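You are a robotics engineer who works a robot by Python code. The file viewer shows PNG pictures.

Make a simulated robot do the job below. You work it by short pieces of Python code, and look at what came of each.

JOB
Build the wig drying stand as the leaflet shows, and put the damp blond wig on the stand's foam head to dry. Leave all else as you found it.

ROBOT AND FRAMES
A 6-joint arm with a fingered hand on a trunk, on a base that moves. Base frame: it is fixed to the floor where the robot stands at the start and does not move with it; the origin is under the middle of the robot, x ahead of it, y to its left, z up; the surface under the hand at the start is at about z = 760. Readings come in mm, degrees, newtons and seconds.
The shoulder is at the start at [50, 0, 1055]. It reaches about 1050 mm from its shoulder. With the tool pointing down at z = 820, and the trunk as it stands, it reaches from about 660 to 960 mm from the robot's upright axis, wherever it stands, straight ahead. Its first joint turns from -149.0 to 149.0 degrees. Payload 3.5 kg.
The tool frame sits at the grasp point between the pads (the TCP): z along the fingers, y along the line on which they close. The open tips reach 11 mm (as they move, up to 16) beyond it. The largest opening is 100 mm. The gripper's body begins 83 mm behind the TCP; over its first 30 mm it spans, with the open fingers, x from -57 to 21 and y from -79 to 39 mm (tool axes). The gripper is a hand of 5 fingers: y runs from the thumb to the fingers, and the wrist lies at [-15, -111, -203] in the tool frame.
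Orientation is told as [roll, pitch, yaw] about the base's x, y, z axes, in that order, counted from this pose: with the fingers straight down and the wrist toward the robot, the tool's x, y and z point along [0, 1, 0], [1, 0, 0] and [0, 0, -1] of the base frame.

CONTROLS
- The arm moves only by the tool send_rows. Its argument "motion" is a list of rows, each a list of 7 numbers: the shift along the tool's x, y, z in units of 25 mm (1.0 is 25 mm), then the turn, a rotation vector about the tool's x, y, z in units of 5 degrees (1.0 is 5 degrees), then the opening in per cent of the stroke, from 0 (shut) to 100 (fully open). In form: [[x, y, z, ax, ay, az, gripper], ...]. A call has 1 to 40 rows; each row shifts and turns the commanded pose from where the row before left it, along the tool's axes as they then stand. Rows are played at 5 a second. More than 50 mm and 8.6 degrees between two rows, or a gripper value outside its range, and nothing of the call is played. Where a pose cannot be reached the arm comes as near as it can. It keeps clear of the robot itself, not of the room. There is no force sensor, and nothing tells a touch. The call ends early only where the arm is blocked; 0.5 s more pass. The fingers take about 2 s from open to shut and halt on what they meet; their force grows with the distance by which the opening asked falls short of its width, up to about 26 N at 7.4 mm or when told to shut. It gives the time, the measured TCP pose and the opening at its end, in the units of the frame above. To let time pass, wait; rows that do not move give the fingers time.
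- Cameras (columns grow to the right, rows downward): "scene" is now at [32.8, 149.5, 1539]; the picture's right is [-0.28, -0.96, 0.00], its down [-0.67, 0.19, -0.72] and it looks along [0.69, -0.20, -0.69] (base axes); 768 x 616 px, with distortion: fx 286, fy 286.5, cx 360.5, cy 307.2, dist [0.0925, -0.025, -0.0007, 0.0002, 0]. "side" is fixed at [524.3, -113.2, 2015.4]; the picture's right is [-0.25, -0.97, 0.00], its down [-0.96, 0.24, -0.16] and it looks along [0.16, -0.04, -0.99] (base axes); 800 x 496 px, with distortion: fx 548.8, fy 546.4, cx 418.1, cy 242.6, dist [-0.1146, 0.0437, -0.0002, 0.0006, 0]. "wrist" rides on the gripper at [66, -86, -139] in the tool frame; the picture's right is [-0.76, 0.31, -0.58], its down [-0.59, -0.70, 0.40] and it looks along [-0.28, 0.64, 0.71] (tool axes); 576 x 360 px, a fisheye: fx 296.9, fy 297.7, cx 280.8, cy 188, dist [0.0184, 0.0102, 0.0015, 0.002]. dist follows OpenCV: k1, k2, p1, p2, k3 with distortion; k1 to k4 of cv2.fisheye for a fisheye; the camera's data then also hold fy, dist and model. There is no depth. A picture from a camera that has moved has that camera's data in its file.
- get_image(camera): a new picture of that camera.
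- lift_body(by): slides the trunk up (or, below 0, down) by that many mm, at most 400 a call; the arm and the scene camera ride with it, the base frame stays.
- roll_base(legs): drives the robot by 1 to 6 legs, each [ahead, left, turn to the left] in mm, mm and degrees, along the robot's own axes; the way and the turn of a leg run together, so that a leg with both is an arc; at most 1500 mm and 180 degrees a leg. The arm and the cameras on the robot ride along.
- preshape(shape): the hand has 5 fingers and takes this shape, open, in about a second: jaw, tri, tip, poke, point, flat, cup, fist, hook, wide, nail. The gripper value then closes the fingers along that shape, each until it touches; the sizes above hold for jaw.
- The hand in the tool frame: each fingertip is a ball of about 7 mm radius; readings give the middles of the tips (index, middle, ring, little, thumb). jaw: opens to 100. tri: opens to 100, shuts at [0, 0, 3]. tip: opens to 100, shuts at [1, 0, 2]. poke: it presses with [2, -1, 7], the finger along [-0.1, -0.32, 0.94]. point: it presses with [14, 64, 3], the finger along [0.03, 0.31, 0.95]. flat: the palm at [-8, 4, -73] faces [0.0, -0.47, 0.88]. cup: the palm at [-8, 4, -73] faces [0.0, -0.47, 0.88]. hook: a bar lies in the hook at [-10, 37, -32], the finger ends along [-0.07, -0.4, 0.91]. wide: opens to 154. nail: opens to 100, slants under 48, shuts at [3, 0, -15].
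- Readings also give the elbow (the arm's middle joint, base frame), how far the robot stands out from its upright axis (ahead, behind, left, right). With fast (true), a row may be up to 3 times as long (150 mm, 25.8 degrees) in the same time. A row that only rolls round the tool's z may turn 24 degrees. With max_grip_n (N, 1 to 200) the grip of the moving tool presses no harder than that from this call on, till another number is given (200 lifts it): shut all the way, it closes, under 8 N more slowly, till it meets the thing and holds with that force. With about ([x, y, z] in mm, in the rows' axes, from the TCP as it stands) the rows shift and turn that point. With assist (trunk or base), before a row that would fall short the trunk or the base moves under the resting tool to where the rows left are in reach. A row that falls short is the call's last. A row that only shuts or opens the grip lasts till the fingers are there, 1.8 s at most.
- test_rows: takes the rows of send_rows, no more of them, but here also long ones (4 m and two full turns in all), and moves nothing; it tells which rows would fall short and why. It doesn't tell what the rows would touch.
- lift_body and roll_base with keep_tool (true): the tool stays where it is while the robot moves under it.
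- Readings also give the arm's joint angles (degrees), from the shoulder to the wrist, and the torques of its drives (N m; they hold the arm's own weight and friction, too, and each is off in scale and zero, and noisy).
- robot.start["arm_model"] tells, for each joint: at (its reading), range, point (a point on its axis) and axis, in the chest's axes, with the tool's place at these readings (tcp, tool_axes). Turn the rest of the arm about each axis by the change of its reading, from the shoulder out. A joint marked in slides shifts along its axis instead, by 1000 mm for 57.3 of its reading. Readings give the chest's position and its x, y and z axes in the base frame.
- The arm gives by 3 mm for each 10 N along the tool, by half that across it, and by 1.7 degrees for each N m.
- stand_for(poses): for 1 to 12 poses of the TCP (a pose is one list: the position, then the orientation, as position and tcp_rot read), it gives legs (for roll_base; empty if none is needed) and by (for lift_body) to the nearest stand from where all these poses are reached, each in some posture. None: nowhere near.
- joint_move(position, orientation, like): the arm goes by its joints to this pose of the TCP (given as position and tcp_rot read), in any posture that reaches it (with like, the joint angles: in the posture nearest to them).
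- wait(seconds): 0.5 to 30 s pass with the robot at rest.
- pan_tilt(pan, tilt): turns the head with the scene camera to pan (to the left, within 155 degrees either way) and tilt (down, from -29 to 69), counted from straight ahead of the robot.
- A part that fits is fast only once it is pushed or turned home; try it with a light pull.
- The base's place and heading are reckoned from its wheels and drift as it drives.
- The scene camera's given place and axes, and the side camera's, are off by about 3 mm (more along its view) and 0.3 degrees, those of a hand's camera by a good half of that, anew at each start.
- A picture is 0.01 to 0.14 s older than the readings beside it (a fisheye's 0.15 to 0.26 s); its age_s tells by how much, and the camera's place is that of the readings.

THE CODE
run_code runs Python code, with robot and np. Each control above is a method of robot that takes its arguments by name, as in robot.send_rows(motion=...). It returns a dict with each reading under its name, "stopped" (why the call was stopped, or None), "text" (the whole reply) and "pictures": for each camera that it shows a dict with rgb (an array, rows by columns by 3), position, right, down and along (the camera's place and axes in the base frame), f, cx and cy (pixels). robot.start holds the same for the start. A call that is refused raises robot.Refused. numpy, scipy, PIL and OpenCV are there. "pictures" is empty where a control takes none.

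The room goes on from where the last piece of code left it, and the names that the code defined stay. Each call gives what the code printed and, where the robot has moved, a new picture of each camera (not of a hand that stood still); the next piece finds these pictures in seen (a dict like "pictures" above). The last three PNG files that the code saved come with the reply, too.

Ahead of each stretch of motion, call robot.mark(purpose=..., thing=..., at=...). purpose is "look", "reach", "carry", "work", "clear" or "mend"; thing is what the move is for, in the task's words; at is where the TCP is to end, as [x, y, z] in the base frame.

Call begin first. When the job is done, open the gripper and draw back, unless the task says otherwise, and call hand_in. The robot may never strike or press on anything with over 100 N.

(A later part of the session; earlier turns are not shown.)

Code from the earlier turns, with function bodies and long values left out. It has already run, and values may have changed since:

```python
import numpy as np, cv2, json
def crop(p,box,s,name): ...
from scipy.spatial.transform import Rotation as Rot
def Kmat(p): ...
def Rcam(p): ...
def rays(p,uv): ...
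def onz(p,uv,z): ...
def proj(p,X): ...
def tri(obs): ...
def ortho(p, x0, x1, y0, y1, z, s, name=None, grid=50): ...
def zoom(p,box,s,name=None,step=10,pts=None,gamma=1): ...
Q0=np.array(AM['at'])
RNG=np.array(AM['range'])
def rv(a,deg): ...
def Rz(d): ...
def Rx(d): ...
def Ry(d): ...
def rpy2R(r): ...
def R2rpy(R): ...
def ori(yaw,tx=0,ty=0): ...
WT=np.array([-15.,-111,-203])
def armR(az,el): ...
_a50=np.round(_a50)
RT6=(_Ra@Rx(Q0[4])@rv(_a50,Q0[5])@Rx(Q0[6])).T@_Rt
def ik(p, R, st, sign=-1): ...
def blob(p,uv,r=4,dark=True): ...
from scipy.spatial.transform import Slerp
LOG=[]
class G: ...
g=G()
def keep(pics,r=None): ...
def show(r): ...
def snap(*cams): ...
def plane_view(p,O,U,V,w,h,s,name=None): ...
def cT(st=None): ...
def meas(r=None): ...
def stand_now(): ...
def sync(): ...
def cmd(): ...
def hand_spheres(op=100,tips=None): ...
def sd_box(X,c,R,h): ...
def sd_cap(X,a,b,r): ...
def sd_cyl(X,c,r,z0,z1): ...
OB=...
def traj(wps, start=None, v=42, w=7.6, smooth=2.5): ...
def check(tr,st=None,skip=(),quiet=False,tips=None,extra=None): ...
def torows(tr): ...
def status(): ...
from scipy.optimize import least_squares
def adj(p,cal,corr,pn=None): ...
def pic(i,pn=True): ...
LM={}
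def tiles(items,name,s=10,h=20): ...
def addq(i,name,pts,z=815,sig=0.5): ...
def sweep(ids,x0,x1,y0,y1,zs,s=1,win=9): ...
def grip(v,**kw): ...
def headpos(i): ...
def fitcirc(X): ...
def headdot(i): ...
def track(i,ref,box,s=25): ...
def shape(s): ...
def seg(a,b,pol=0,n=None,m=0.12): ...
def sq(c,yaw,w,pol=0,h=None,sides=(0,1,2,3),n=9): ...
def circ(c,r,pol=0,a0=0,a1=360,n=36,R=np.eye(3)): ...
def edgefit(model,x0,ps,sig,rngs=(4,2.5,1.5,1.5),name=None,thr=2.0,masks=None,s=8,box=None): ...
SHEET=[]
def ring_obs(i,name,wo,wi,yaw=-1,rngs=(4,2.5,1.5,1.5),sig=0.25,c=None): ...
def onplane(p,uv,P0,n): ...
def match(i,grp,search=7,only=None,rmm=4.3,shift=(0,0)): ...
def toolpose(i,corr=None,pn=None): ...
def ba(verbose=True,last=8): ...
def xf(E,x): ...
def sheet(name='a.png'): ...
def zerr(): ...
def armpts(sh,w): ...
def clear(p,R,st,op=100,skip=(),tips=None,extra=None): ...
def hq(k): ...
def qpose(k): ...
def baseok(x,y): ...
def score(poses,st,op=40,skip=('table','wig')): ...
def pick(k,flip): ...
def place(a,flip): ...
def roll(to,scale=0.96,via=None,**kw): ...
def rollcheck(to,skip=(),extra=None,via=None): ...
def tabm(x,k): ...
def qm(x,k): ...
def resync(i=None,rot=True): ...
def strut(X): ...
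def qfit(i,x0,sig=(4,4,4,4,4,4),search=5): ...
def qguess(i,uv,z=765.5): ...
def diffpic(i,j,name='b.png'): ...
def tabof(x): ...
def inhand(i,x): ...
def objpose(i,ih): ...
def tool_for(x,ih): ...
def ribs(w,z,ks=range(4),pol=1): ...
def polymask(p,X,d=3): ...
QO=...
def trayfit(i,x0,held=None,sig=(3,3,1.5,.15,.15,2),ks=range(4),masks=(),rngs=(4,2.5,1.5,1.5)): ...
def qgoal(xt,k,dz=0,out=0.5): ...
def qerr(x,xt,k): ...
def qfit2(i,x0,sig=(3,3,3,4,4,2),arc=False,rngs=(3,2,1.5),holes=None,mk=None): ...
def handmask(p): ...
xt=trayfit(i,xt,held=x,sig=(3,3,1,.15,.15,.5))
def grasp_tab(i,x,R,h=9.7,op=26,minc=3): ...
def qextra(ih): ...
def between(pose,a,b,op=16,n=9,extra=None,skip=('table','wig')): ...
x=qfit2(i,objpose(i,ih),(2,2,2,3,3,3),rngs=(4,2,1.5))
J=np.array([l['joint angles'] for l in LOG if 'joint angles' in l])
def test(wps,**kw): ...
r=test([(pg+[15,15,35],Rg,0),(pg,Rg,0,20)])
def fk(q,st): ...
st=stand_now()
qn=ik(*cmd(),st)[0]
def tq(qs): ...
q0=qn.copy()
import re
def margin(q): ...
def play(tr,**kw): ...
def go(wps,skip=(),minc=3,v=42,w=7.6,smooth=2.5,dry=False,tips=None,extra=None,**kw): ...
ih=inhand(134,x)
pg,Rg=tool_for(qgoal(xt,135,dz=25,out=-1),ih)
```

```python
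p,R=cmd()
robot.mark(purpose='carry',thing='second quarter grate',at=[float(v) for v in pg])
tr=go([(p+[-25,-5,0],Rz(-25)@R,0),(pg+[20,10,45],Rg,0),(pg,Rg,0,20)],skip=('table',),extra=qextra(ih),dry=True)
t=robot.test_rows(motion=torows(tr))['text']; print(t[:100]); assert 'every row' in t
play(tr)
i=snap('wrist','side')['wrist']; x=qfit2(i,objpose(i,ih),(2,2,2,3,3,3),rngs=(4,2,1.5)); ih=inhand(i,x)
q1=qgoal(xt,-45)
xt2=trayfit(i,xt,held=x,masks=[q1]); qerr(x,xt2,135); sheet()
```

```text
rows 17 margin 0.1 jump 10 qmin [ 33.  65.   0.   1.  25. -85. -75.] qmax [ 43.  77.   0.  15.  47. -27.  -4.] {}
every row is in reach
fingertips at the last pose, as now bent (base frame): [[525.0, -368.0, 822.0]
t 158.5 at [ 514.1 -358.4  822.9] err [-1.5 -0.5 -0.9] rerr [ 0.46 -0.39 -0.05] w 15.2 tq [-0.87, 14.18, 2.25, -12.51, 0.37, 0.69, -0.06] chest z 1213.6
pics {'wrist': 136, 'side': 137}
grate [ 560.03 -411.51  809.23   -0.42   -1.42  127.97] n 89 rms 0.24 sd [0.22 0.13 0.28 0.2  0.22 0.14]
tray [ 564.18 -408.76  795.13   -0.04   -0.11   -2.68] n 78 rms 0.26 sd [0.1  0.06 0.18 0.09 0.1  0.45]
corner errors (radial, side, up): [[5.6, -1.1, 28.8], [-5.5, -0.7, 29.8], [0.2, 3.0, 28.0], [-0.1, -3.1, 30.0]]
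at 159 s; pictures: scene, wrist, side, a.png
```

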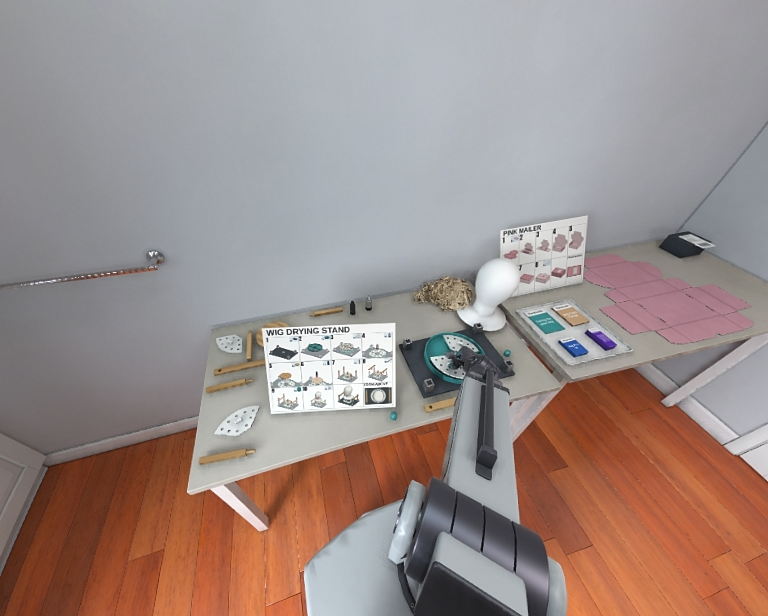

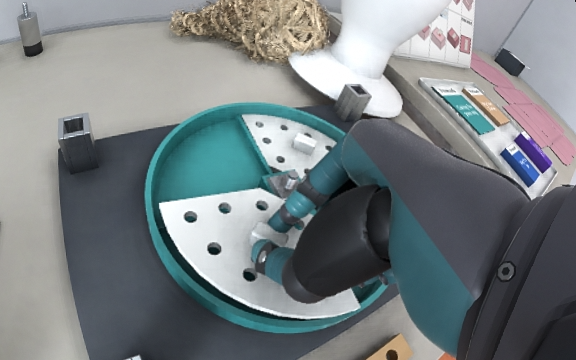

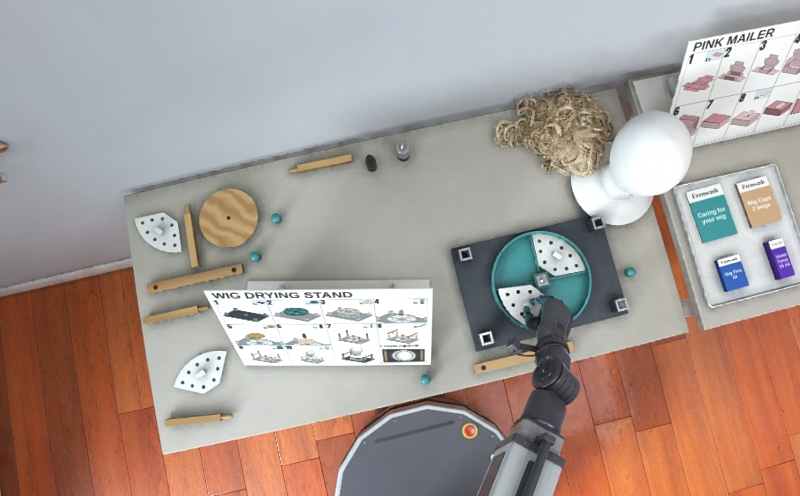

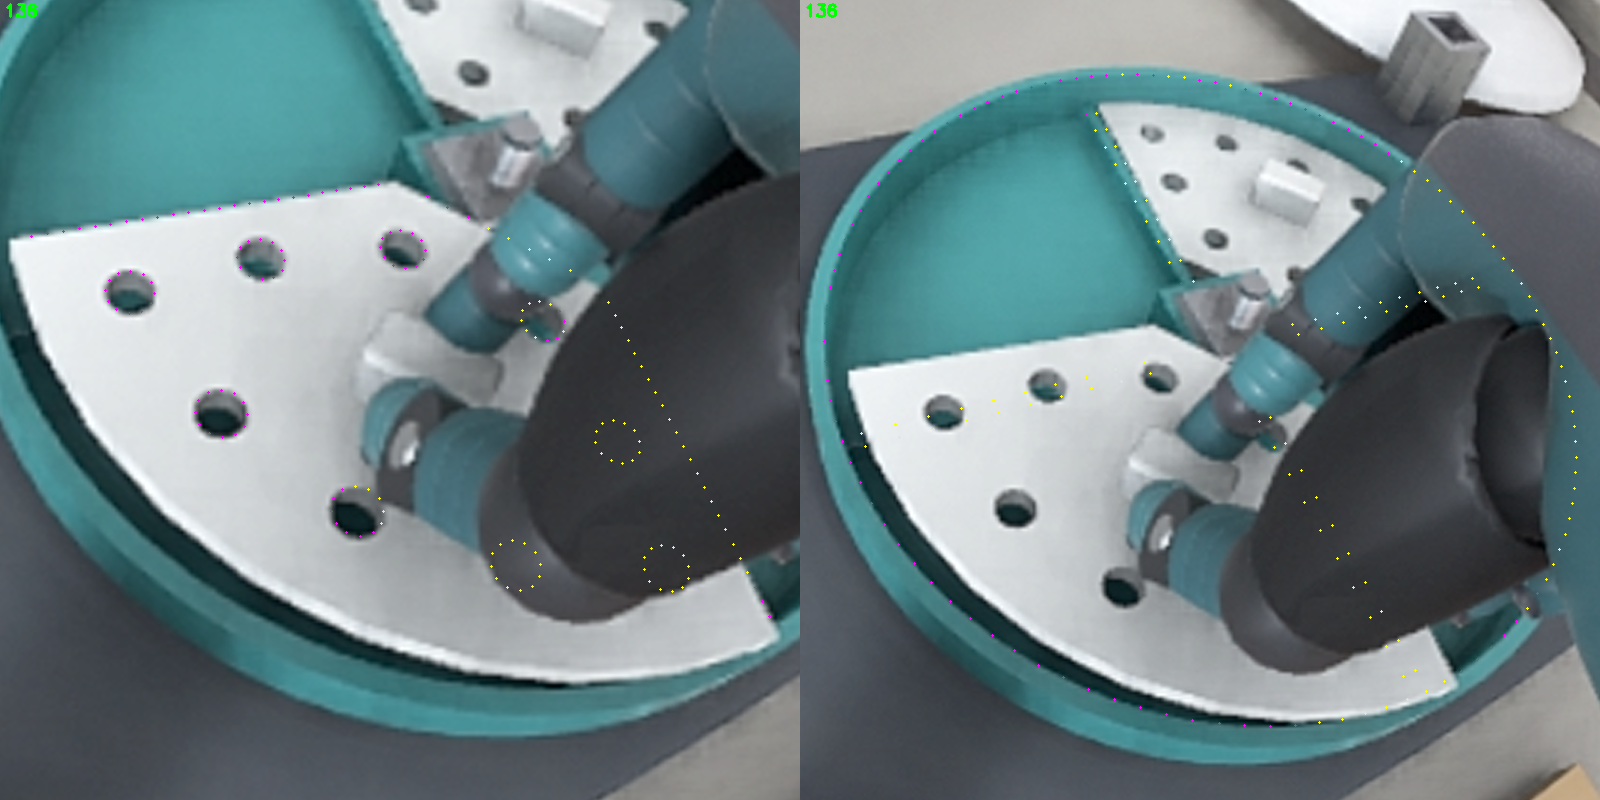

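```python
xq1=qfit2(i,qgoal(xt2,-45),(2,2,1.5,.3,.3,2),mk=handmask(pic(i))|polymask(pic(i),xf(QO,x)[:,:3],3)); SHEET.clear()
def hover(i,x,xt2,k,dz,out,v=8):
    resync(i); ih=inhand(i,x); pg,Rg=tool_for(qgoal(xt2,k,dz=dz,out=out),ih); p,R=cmd()
    go([((p+pg)/2*[0,0,1]+pg*[1,1,0],Rg,0,v),(pg,Rg,0,v)],skip=('table',),smooth=1.5)
    i=snap('wrist')['wrist']; x=qfit2(i,objpose(i,ih),(2,2,2,3,3,3),rngs=(4,2,1.5)); return i,x
xt2[5]=-3.2
i,x=hover(i,x,xt2,135,9,-0.7)
xt2=trayfit(i,xt2,held=x,masks=[qgoal(xt2,-45)],sig=(3,3,1.5,.15,.15,.3)); qerr(x,xt2,135); sheet()
```

```text
grate [ 566.42 -408.52  781.51   -0.16   -0.22  -48.83] n 89 rms 0.38 sd [0.59 0.54 0.81 0.24 0.23 0.22]
rows 5 margin 6.2 jump 5 qmin [ 43.  63.   0.   1.  32. -27. -23.] qmax [ 44.  65.   0.   2.  39. -26. -13.] {}
t 159.8 at [ 516.1 -359.1  804.8] err [ 1.  -0.1  2. ] rerr [-0.14  0.13 -0.06] w 15.2 tq [-0.78, 13.49, 2.39, -13.27, 0.5, 0.67, -0.05] chest z 1213.6
pics {'wrist': 138}
grate [ 565.05 -408.54  792.67   -0.09    1.03  132.07] n 93 rms 0.26 sd [0.21 0.12 0.28 0.19 0.23 0.13]
tray [ 565.43 -407.68  795.28    0.1    -0.21   -3.2 ] n 56 rms 0.45 sd [0.12 0.1  0.25 0.1  0.16 0.3 ]
corner errors (radial, side, up): [[-1.2, 1.2, 9.2], [-0.5, 1.2, 9.4], [-0.9, 1.0, 10.2], [-0.9, 1.4, 8.8]]
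at 160 s; pictures: scene, wrist, side, a.png
```

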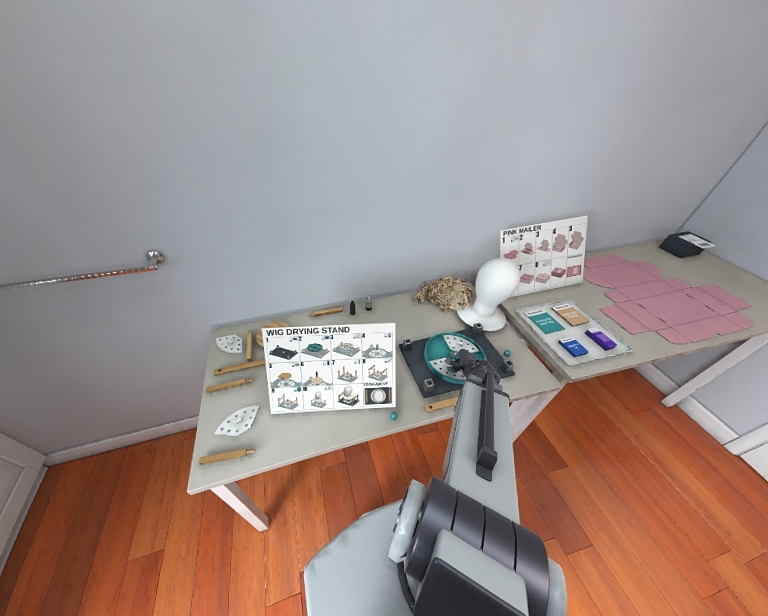

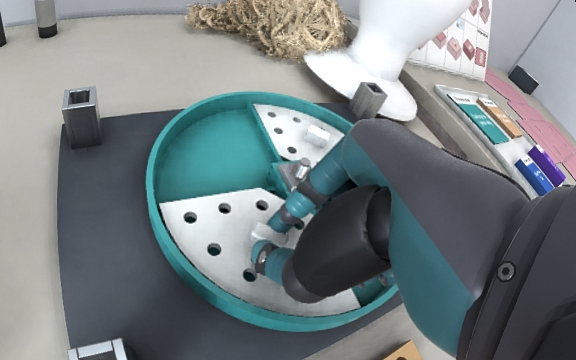

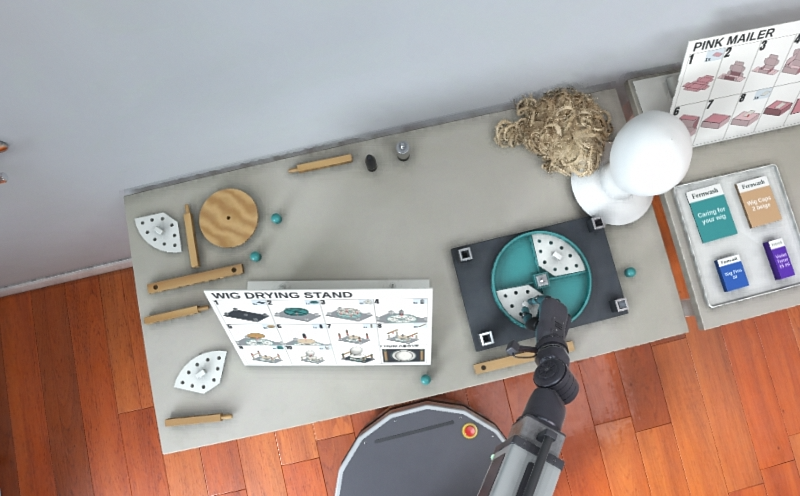

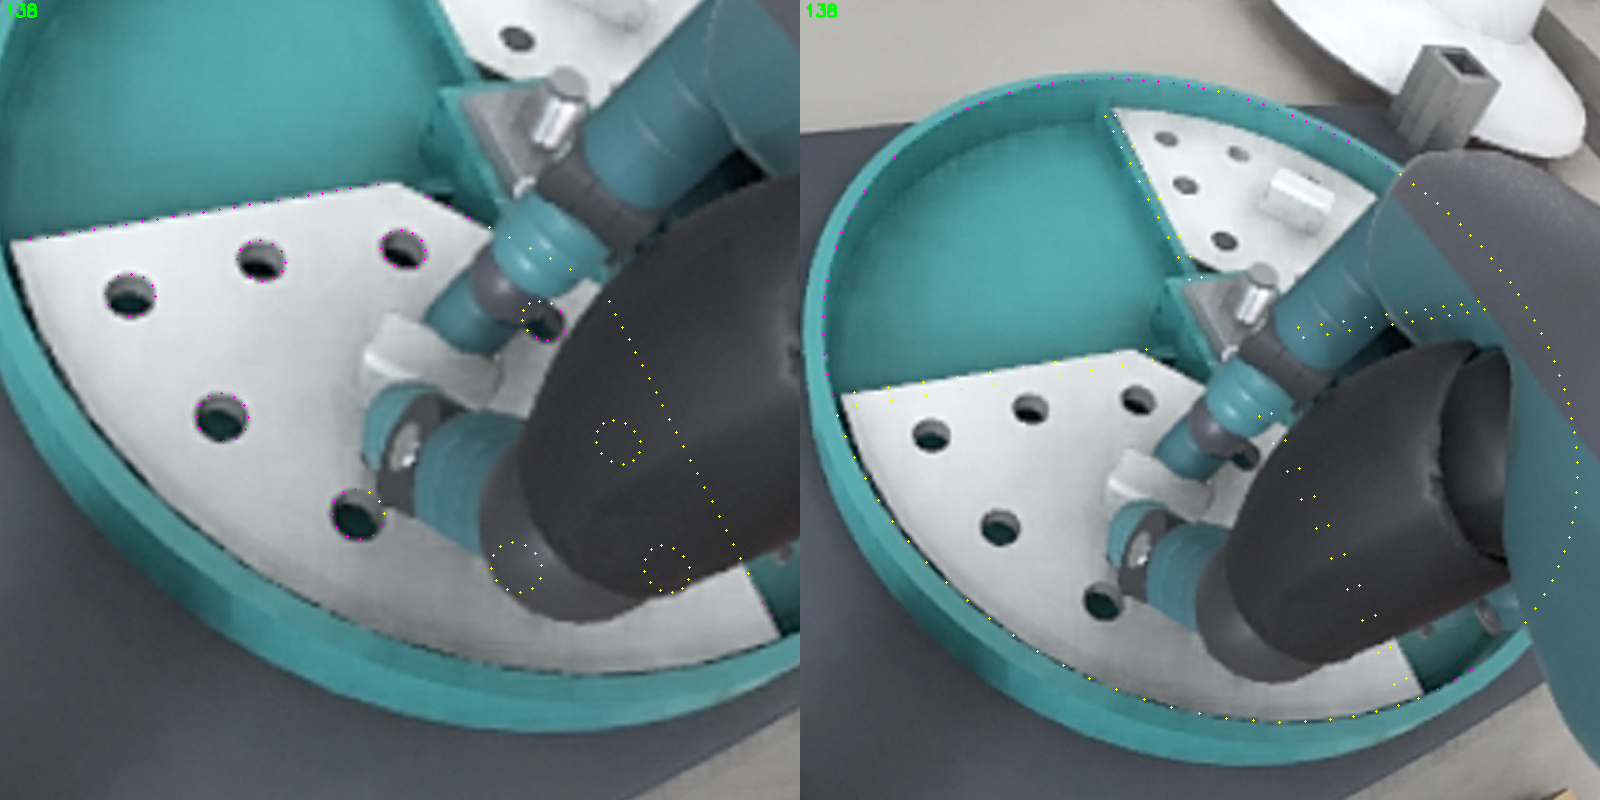

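```python
xt2[5]=-3.5
i,x=hover(i,x,xt2,135,-1.0,0.5,v=5)
xt2=trayfit(i,xt2,held=x,masks=[qgoal(xt2,-45)],sig=(3,3,1.5,.15,.15,.3)); qerr(x,xt2,135); sheet()
```

```text
rows 4 margin 9.8 jump 1 qmin [ 43.  62.   0.   2.  36. -26. -21.] qmax [ 43.  63.   0.   2.  37. -26. -20.] {}
t 161.1 at [ 514.4 -358.   795.5] err [-2.4 -0.5  1.1] rerr [-0.29  0.1   0.06] w 14.2 tq [-0.43, 9.37, 2.37, -8.56, 0.0, 0.31, -0.24] chest z 1212.7
pics {'wrist': 139}
grate [ 564.41 -406.53  783.21   -0.14    0.03  131.3 ] n 91 rms 0.26 sd [0.21 0.14 0.28 0.21 0.24 0.14]
tray [ 565.13 -407.1   796.62    0.12   -0.17   -3.03] n 70 rms 0.40 sd [0.11 0.08 0.14 0.08 0.08 0.1 ]
corner errors (radial, side, up): [[1.2, -0.8, -0.3], [-0.5, -0.7, 0.0], [0.4, -0.1, -0.1], [0.4, -1.1, -0.2]]
at 161 s; pictures: scene, wrist, side, a.png
```

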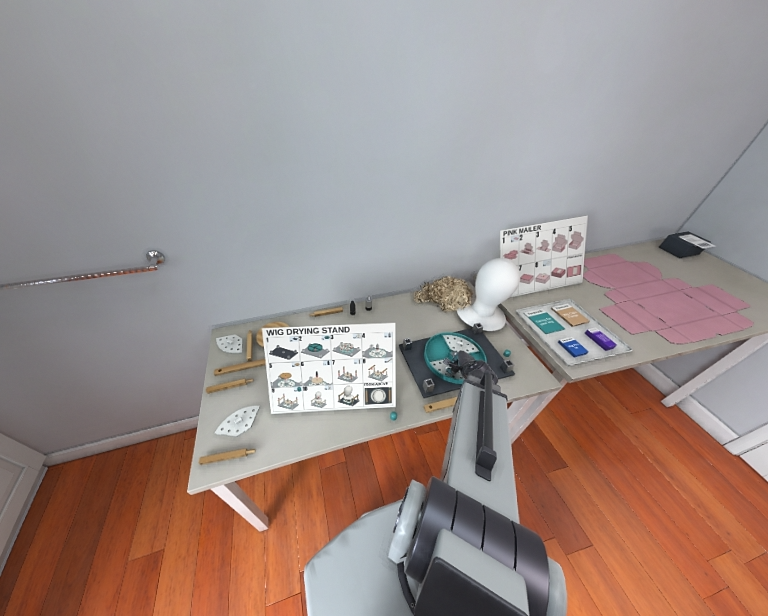

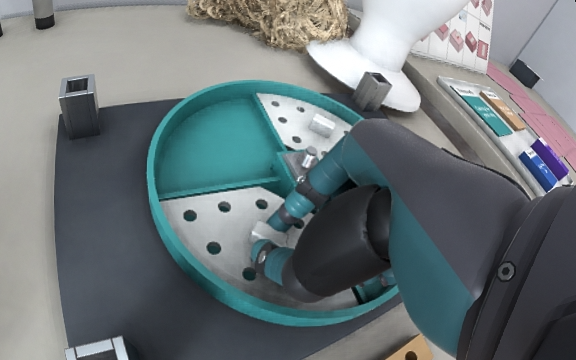

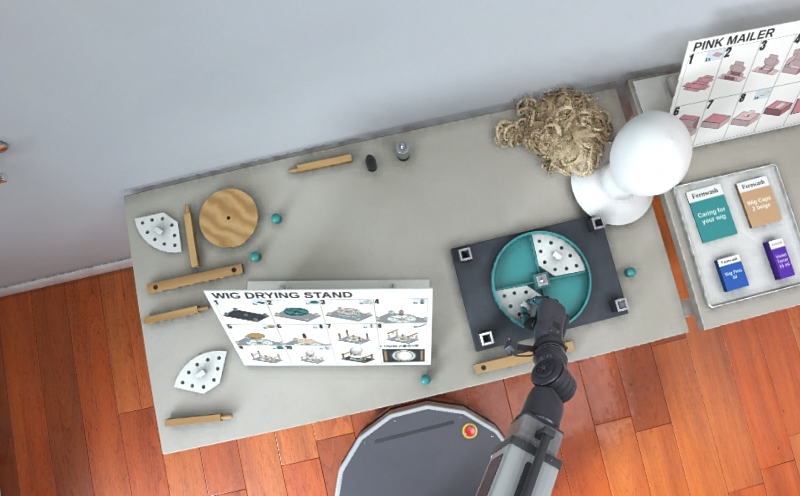

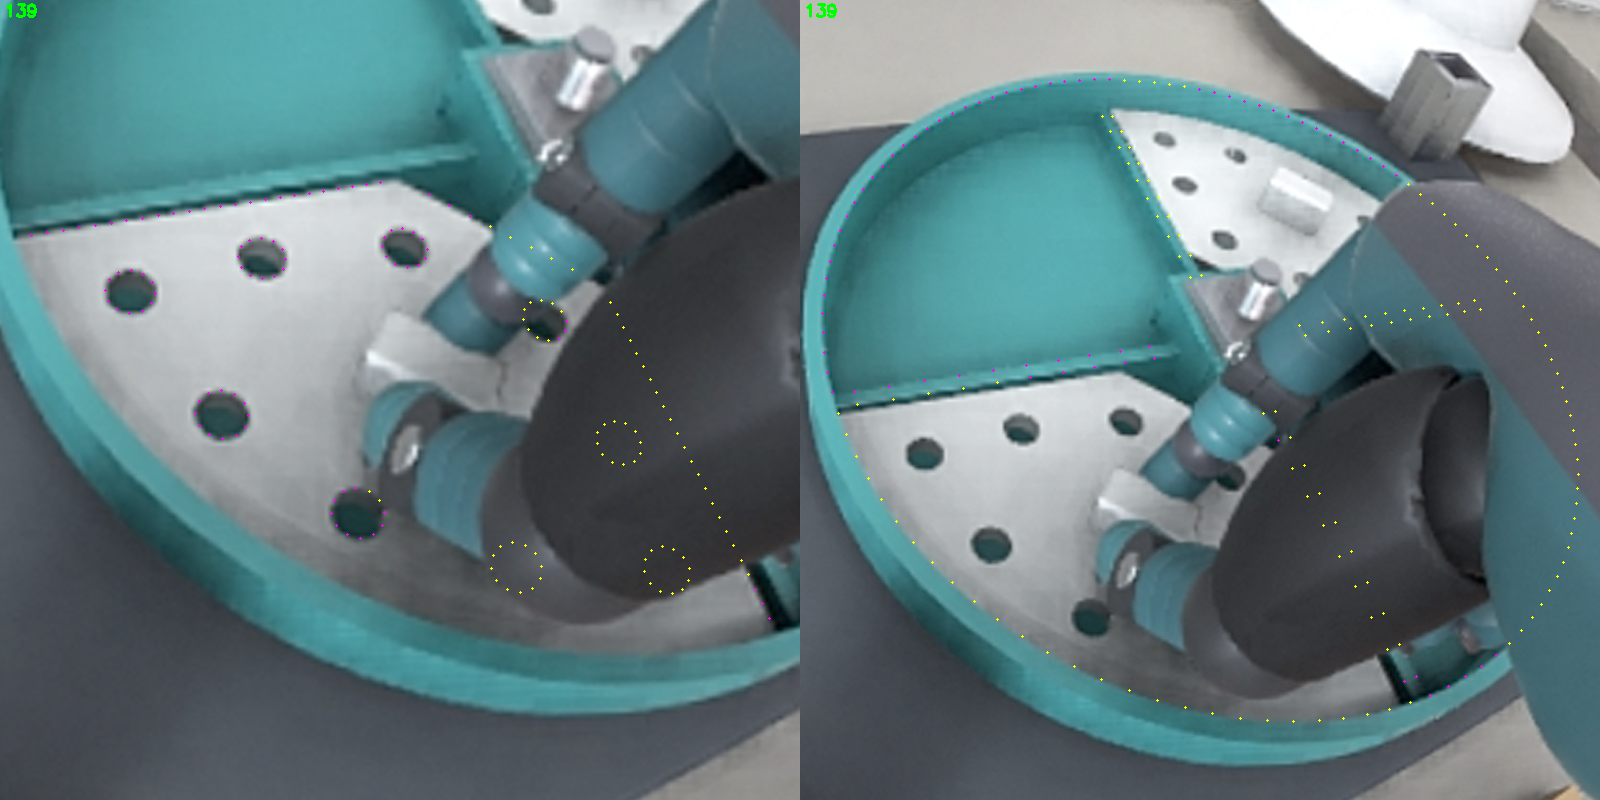

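```python
xt=np.array([565.0,-407.6,796.8,0,0,-3.2])
OB['tray']=lambda X:np.minimum(sd_cyl(X,(565,-407.7),112,760,798),sd_cyl(X,(565,-407.7),6,760,814))
OB['sockets']=lambda X:np.minimum.reduce([sd_cyl(X,LM[n][:2],19,760,816) for n in('BL','FL','FR','BR')])
def plan(a,b,st=None,op=None,extra=None,cmin=35,skip=(),wrot=3,N=14,mm=4,init=None):
    st=st or stand_now(); op=g.grip if op is None else op; S=np.linspace(0,1,N+2)[1:-1]
    pa,Ra=np.array(a[0],float),a[1]; pb,Rb=np.array(b[0],float),b[1]; Rs=Slerp([0,1],Rot.from_matrix([Ra,Rb]))(S).as_matrix()
    ca,cb=clear(pa,Ra,st,op,skip,None,extra),clear(pb,Rb,st,op,skip,None,extra); ks=list(ca); ca=np.array([ca[k] for k in ks]); cb=np.array([cb[k] for k in ks])
    ma,mb=margin(ik(pa,Ra,st)[0]),margin(ik(pb,Rb,st)[0])
    def path(d):
        out=[]
        for s,R in zip(S,Rs):
            w=np.array([np.sin(np.pi*s),np.sin(2*np.pi*s),np.sin(3*np.pi*s)]); e=w@d[:9].reshape(3,3); r=w[:2]@d[9:].reshape(2,3)
            out.append((pa+(pb-pa)*s+e,Rot.from_rotvec(np.radians(r)).as_matrix()@R))
        return out
    def f(d):
        r=[]; Pth=path(d)
        for s,(p,R) in zip(S,Pth):
            c=clear(p,R,st,op,skip,None,extra); c=np.array([c[k] for k in ks]); tg=np.minimum(cmin,np.minimum(ca+.35*np.linalg.norm(p-pa),cb+.35*np.linalg.norm(p-pb)))
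            r+=list(np.clip(tg-c,0,None)*.5); r.append(max(0,min(mm,ma+15*s,mb+15*(1-s))-margin(ik(p,R,st)[0]))*2)
        return np.r_[r,d[:9]*np.repeat([1,2,3],3)*.01,d[9:]*np.repeat([1,2],3)*.01*wrot*np.tile([1,1,min(1,3/wrot)],2)]
    best=None
    for i0 in ([init] if init is not None else [(0,0,0),(0,0,150),(0,0,320)]):
        d=np.zeros(15); d[:3]=i0; sol=least_squares(f,d,diff_step=None,x_scale=np.r_[[10]*9,[2]*6],max_nfev=25,ftol=1e-3)
        if best is None or sol.cost<best.cost: best=sol
        if np.abs(best.fun[:-15]).max()<1: break
    print('plan cost %.1f viol %.1f'%(best.cost,np.abs(best.fun[:-15]).max()),best.x.round(0)); return path(best.x)+[(pb,Rb)]
x4=np.r_[qpose('q4')[0],0,0,qpose('q4')[1]]; print(x4)
st=stand_now()
for ty in (20,10,0,-10):
  for tx in (-5,0):
    R4=ori(x4[5],tx,ty); t4=tabof(x4)+[0,0,13]; Rk=Rz(xt[5]+45-x4[5])@R4; tk=tabof(qgoal(xt,45))+[0,0,13]
    print(ty,tx,np.round(score([(t4,R4),(t4+[0,0,60],R4)],st,26)),np.round(score([(tk,Rk),(tk+[0,0,50],Rk)],st,16,skip=('table','tray'))),ik(tk,Rk,st)[0].round(0))
```

```text
[488.69 363.85 765.5    0.     0.    19.93]
20 -5 [21. 27.] [0. 0.] [ 42.  72.   0.  16.  44. -89. -86.]
20 0 [25. 27.] [-0.  0.] [ 41.  72.   0.  16.  39. -88. -83.]
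10 -5 [22. 43.] [ 7. 70.] [ 42.  72.   0.  14.  44. -80. -92.]
10 0 [26. 44.] [ 6. 67.] [ 41.  72.   0.  14.  39. -80. -89.]
0 -5 [25. 56.] [21. 67.] [ 42.  71.   0.  12.  44. -72. -99.]
0 0 [29. 57.] [18. 64.] [ 40.  72.   0.  12.  39. -71. -95.]
-10 -5 [28. 70.] [32. 64.] [  42.   70.    0.   10.   47.  -63. -106.]
-10 0 [29. 71.] [33. 62.] [  40.   71.    0.   10.   41.  -62. -102.]
at 161 s; pictures: none, as the robot has not moved
```

```python
p,R=cmd(); R4=ori(x4[5],-5,3); t4=tabof(x4)+[0,0,13]
a=(p+[0,0,45],R); b=(t4+[0,0,60],R4)
P=plan(a,b,op=28); print(np.round([q[0] for q in P]))
tr=go([(p+[0,0,1],R,28),(*a,28,25)]+[(*q,26) for q in P],skip=('tray',),dry=True)
```

```text
plan cost 5.1 viol 0.0 [104. -35. 213.  72. -36. -10.   4.  -7. -27.  -0.  12. -19.   7. -11.   4.]
[[ 572. -334.  863.]
 [ 621. -307.  892.]
 [ 657. -271.  929.]
 [ 677. -226.  971.]
 [ 680. -171. 1014.]
 [ 669. -110. 1051.]
 [ 647.  -45. 1074.]
 [ 619.   19. 1078.]
 [ 591.   82. 1063.]
 [ 567.  140. 1032.]
 [ 550.  194.  991.]
 [ 540.  245.  948.]
 [ 539.  293.  907.]
 [ 543.  340.  871.]
 [ 550.  386.  838.]]
rows 31 margin 3.6 jump 8 qmin [-41.  63.   0.   1. -22. -76. -20.] qmax [ 43.  99.   0.   4.  36. -26.  45.] {'table': 23, 'leaflet': 28, 'struts': 53, 'sockets': 58}
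at 161 s; pictures: none, as the robot has not moved
```

```python
P=plan(a,b,op=28,cmin=55)
robot.mark(purpose='clear',thing='second quarter grate',at=[float(v) for v in a[0]])
grip(28)
robot.mark(purpose='reach',thing='third quarter grate',at=[float(v) for v in t4])
go([(*a,28,25)]+[(*q,26) for q in P],skip=('tray',))
o=snap('wrist','side'); i=o['wrist']
x=qfit(i,x4,(4,4,3,.4,.4,2),search=10); x=qfit2(i,x,(3,3,2,.3,.3,2),arc=True); sheet()
```

```text
plan cost 8.2 viol 0.1 [ 86. -45. 222.  95. -82. -16. -31.   0. -33.  -9.   5.  -0.   6. -23.   7.]
t 162.8 at [ 515.2 -359.2  796.5] err [-1.6 -1.7  2.1] rerr [-0.    0.24 -0.03] w 31.3 tq [-0.66, 7.88, 2.31, -10.82, -0.4, -0.4, -0.34] chest z 1212.6
  tips [[0.0, 22.2, 3.9], [-8.4, -12.6, -36.7], [-23.0, -17.0, -41.2], [-33.2, -17.4, -49.8], [1.5, -24.9, 2.3]]
rows 31 margin 2.9 jump 13 qmin [-41.  63.   0.   1. -22. -82. -50.] qmax [ 43. 100.   0.   4.  65. -26.  40.] {'table': 28, 'leaflet': 45, 'sockets': 58}
t 170.2 at [547.1 386.7 833.9] err [-3.3  0.5 -4.6] rerr [-0.16  0.15  0.11] w 25.0 tq [-0.18, 15.06, 2.24, -9.54, -0.01, 0.84, -0.13] chest z 1212.7
pics {'wrist': 140, 'side': 141}
grate [486.08 362.93 766.38   0.23   0.08  20.11] tab [547.77 385.53 766.29] n 97 rms 0.37 sd [0.15 0.15 0.46 0.25 0.22 0.13]
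grate [485.95 362.88 766.62   0.23   0.1   20.22] n 137 rms 0.56 sd [0.12 0.13 0.37 0.19 0.18 0.11]
at 170 s; pictures: scene, wrist, side, a.png
```

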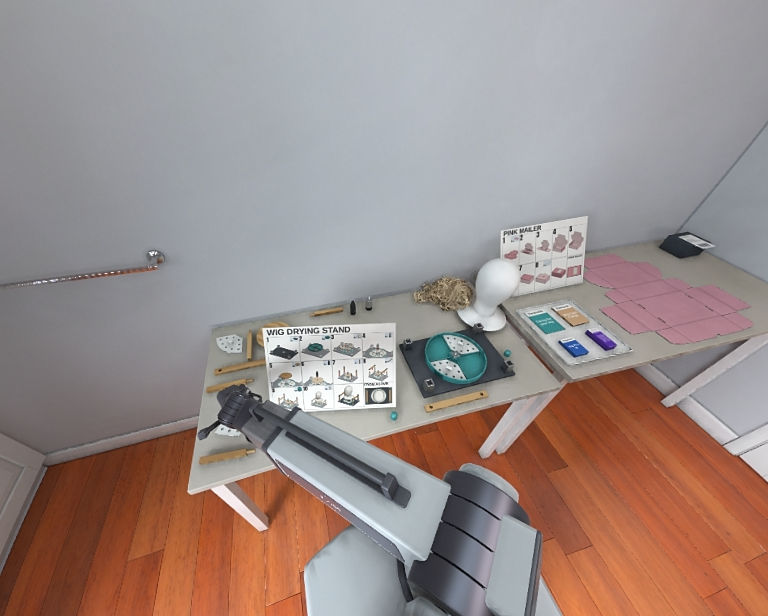

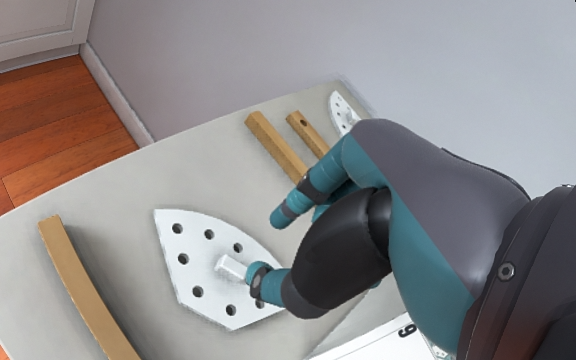

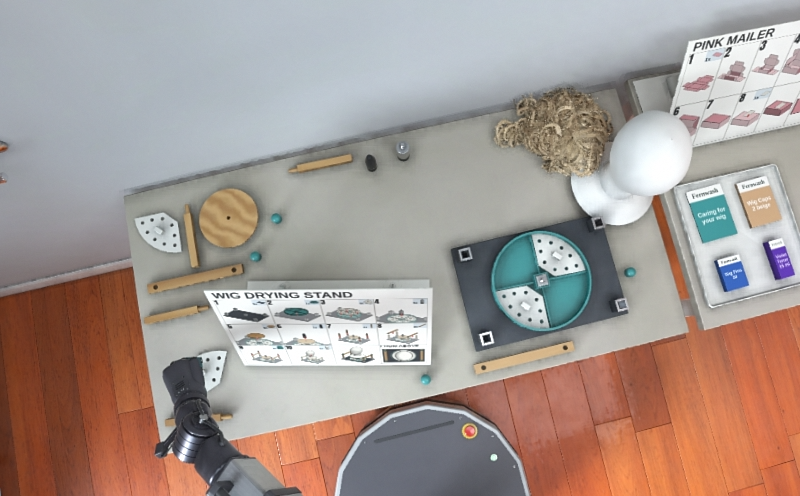

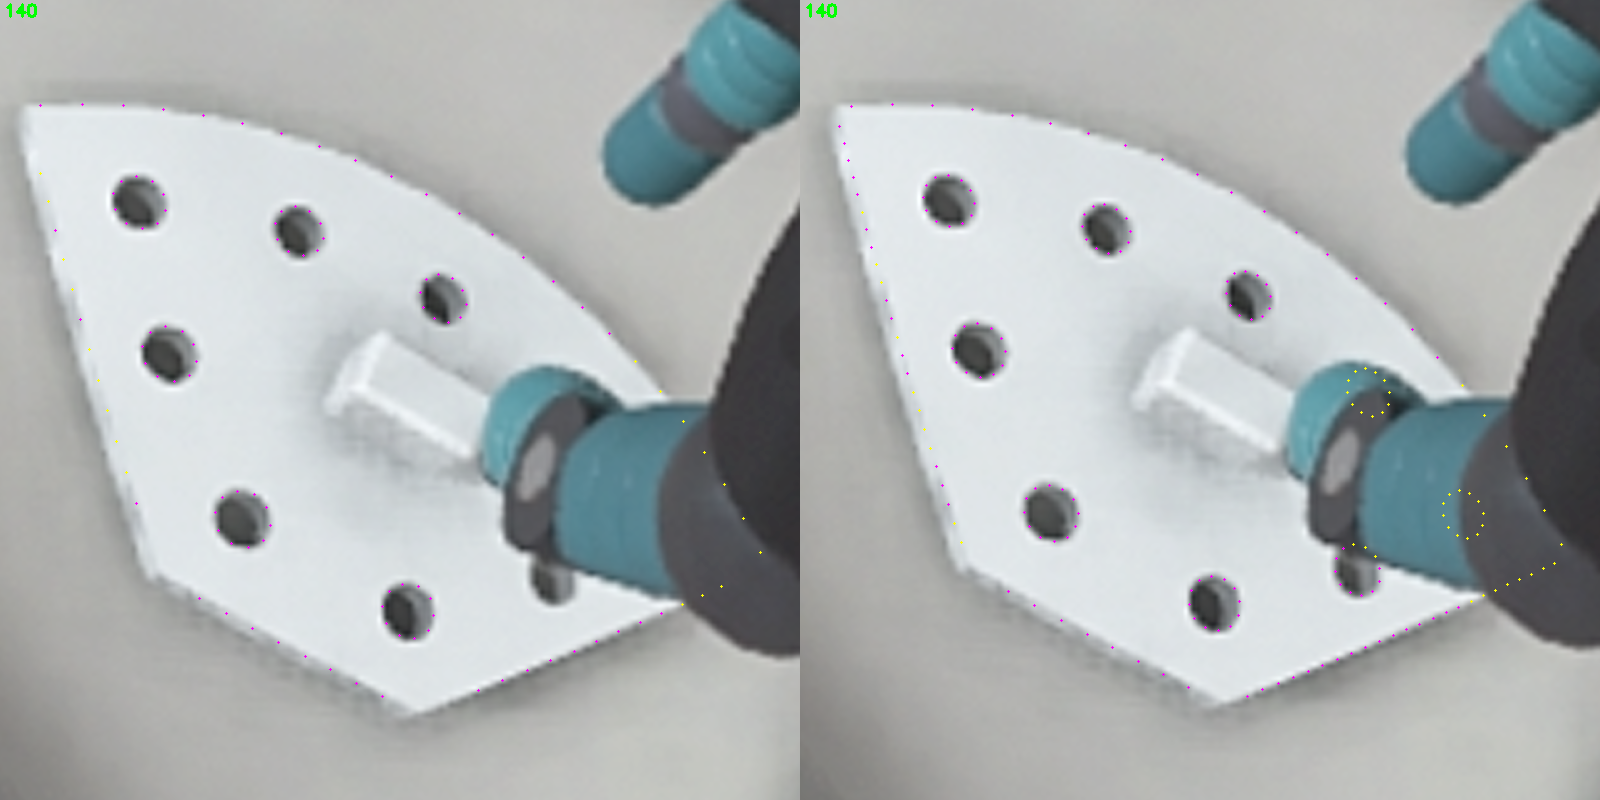

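```python
def grasp_tab(i,x,R,h=9.7,op=26,minc=3):
    resync(i); t=tabof(x); o=np.array([0.5,1.5,3.3]); pt=t+[0,0,h]-R@o
    go([(pt+[0,0,18],R,op,20),(pt,None,None,7)],minc=minc,skip=('table',)); i=snap('wrist')['wrist']
    x=qfit2(i,x,(3,3,1.5,.3,.3,2),arc=True,rngs=(5,3,2,1.5)); p,Rr=toolpose(i); rel=Rr.T@(tabof(x)+[0,0,h]-p)-o; print('pinch point off by',rel)
    if np.abs(rel).max()>2.5 or g.fit['n']<50: sheet(); raise RuntimeError('check')
    grip(0); i=snap('wrist')['wrist']; x=qfit2(i,x,(2,2,1.5,2,2,3),arc=True); sheet(); return x,inhand(i,x)
x,ih=grasp_tab(i,x,ori(x[5],-5,3)); print(ih[0])
```

```text
rows 7 margin 24.6 jump 2 qmin [-41.  65.   0.   4. -26. -31.  37.] qmax [-41.  70.   0.   5. -23. -26.  41.] {'leaflet': 51}
t 171.8 at [547.5 383.5 780.6] err [ 1.3 -0.8  1.3] rerr [-0.16  0.15 -0.18] w 25.0 tq [-0.65, 15.11, 2.35, -12.17, -0.1, 0.74, -0.05] chest z 1212.7
pics {'wrist': 142}
grate [485.28 365.01 764.03   0.2    0.17  20.15] n 100 rms 0.20 sd [0.15 0.12 0.35 0.16 0.17 0.11]
pinch point off by [ 3.2  -1.21  4.01]
Traceback (most recent call last):
  File "code89", line 7, in <module>
    x,ih=grasp_tab(i,x,ori(x[5],-5,3)); print(ih[0])
         ~~~~~~~~~^^^^^^^^^^^^^^^^^^^^
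  File "code89", line 5, in grasp_tab
    if np.abs(rel).max()>2.5 or g.fit['n']<50: sheet(); raise RuntimeError('check')
                                                        ^^^^^^^^^^^^^^^^^^^^^^^^^^^
RuntimeError: check
at 172 s; pictures: scene, wrist, side, a.png
```

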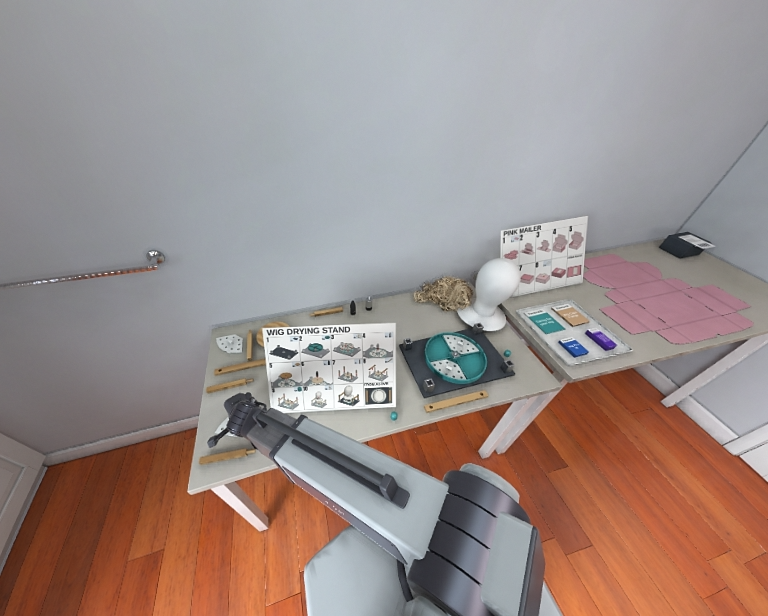

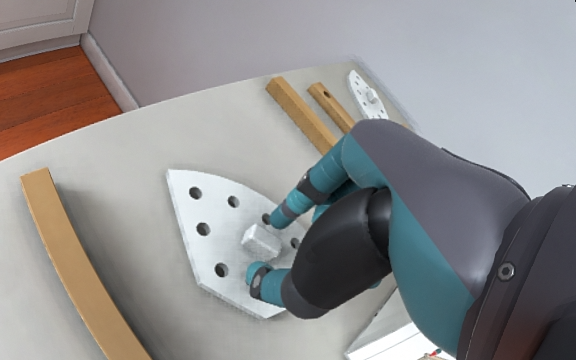

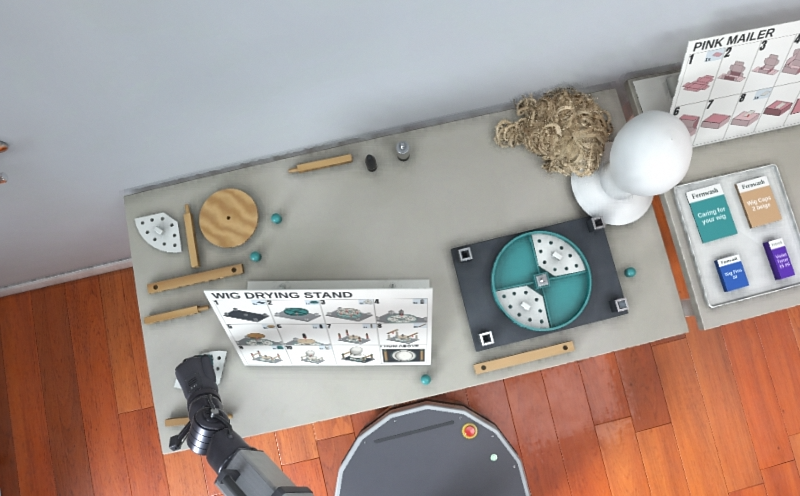

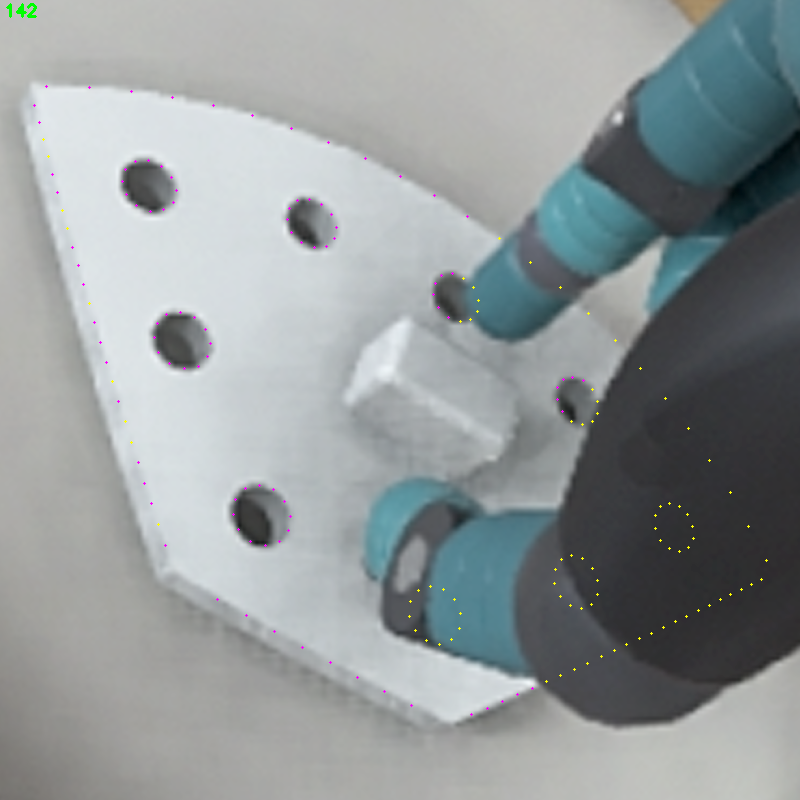

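```python
def fine_tab(i,x,h=9.7):
    o=np.array([0.5,1.5,3.3])
    for n in range(3):
        p,Rr=toolpose(i); rel=Rr.T@(tabof(x)+[0,0,h]-p)-o; print('pinch point off by',rel)
        if g.fit['n']<50 or np.abs(rel).max()>8: sheet(); raise RuntimeError('check')
        if np.abs(rel).max()<2: break
        resync(i,rot=False); p,R=cmd(); go([(p+R@(rel*[.9,.9,.8]),None,None,7)],skip=('table',),smooth=1)
        i=snap('wrist')['wrist']; x=qfit2(i,x,(3,3,1.5,.3,.3,2),arc=True,rngs=(5,3,2,1.5))
    grip(0); i=snap('wrist')['wrist']; x=qfit2(i,x,(2,2,1.5,2,2,3),arc=True,rngs=(5,3,2,1.5)); sheet(); return i,x,inhand(i,x)
i=142; x=qfit2(i,[485.28,365.01,764.03,0.2,0.17,20.15],(3,3,1.5,.3,.3,2),arc=True); SHEET.clear()
i,x,ih=fine_tab(i,x); print(ih[0])
p,R=cmd(); pg,Rg=tool_for(qgoal(xt,45,dz=25,out=-1),ih)
a=(p+[0,0,45],R); b=(pg+[0,0,35],Rg); P=plan(a,b,op=16,cmin=50,extra=qextra(ih),wrot=8); print(np.round([q[0] for q in P]))
tr=go([(*a,0,15)]+[(*q,0) for q in P]+[(pg,Rg,0,20)],skip=('table',),extra=qextra(ih),dry=True)
```

```text
grate [485.29 365.01 764.01   0.19   0.17  20.15] n 100 rms 0.20 sd [0.14 0.12 0.34 0.16 0.17 0.11]
pinch point off by [ 3.19 -1.2   4.03]
rows 2 margin 26.8 jump 0 qmin [-41.  65.   0.   5. -26. -26.  41.] qmax [-41.  65.   0.   5. -26. -26.  41.] {'leaflet': 51}
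t 172.6 at [547.4 385.1 779.2] err [ 1.7 -1.   1.8] rerr [-0.2   0.25 -0.18] w 25.5 tq [-0.57, 12.99, 2.4, -9.0, 0.12, 0.39, -0.13] chest z 1212.8
pics {'wrist': 143}
grate [484.39 366.78 764.06  -1.37  -1.84  19.37] n 88 rms 0.73 sd [0.22 0.18 0.61 0.24 0.29 0.16]
pinch point off by [ 2.92 -1.61  0.21]
rows 2 margin 27.0 jump 0 qmin [-41.  65.   0.   5. -26. -27.  41.] qmax [-41.  65.   0.   5. -26. -26.  41.] {'leaflet': 53}
t 173.5 at [544.2 386.5 779.1] err [-0.9 -0.6  0.1] rerr [-0.1   0.28 -0.17] w 24.9 tq [-1.89, 12.05, 2.28, -9.58, 0.11, 0.18, -0.05] chest z 1212.7
pics {'wrist': 144}
grate [483.13 370.07 765.1   -1.49  -1.94  19.19] n 85 rms 0.76 sd [0.23 0.18 0.56 0.23 0.24 0.17]
pinch point off by [ 3.87  0.93 -0.78]
rows 2 margin 27.0 jump 0 qmin [-41.  65.   0.   5. -27. -27.  41.] qmax [-41.  65.   0.   5. -26. -27.  42.] {'leaflet': 55}
t 174.4 at [543.1 392.4 778.6] err [-0.7  2.3 -1.4] rerr [-0.1   0.28 -0.17] w 24.7 tq [-1.27, 11.43, 2.31, -9.7, 0.07, 0.22, -0.09] chest z 1212.7
pics {'wrist': 145}
grate [480.41 370.91 764.86  -1.59  -1.96  19.08] n 80 rms 0.78 sd [0.21 0.19 0.48 0.26 0.22 0.19]
t 175.5 at [543.1 391.4 779.8] err [-0.7  1.3 -0.2] rerr [-0.1   0.28 -0.27] w 15.9 tq [-0.31, 13.59, 2.31, -10.19, -0.2, 0.61, -0.09] chest z 1212.7
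  tips [[-0.4, 22.2, 3.9], [-8.6, -11.4, -32.7], [-22.7, -16.6, -40.8], [-33.9, -15.7, -49.2], [-0.5, -8.8, 3.2]]
pics {'wrist': 146}
grate [485.3  370.75 763.77  -0.37  -1.98  19.76] n 72 rms 0.58 sd [0.21 0.2  0.51 0.35 0.26 0.19]
[ -0.23 -62.43  10.96]
plan cost 11.1 viol 0.3 [118.  38. 224. -27. 111.  85. -56. -13.  -9.  11.  -3.  33.   8.   4.  13.]
[[ 529.  385.  903.]
 [ 527.  375.  975.]
 [ 547.  355. 1035.]
 [ 589.  320. 1079.]
 [ 645.  267. 1103.]
 [ 700.  197. 1106.]
 [ 740.  110. 1089.]
 [ 756.   13. 1056.]
 [ 745.  -86. 1013.]
 [ 714. -178.  967.]
 [ 674. -255.  925.]
 [ 639. -312.  893.]
 [ 616. -346.  872.]
 [ 608. -362.  862.]
 [ 611. -367.  857.]]
rows 35 margin 4.2 jump 18 qmin [-41.  65.   0.   1. -26. -82. -94.] qmax [ 42.  95.   0.  12.  52. -27.  41.] {'leaflet': 41, 'tray': 2, 'sockets': 47}
at 176 s; pictures: scene, wrist, side, a.png
```

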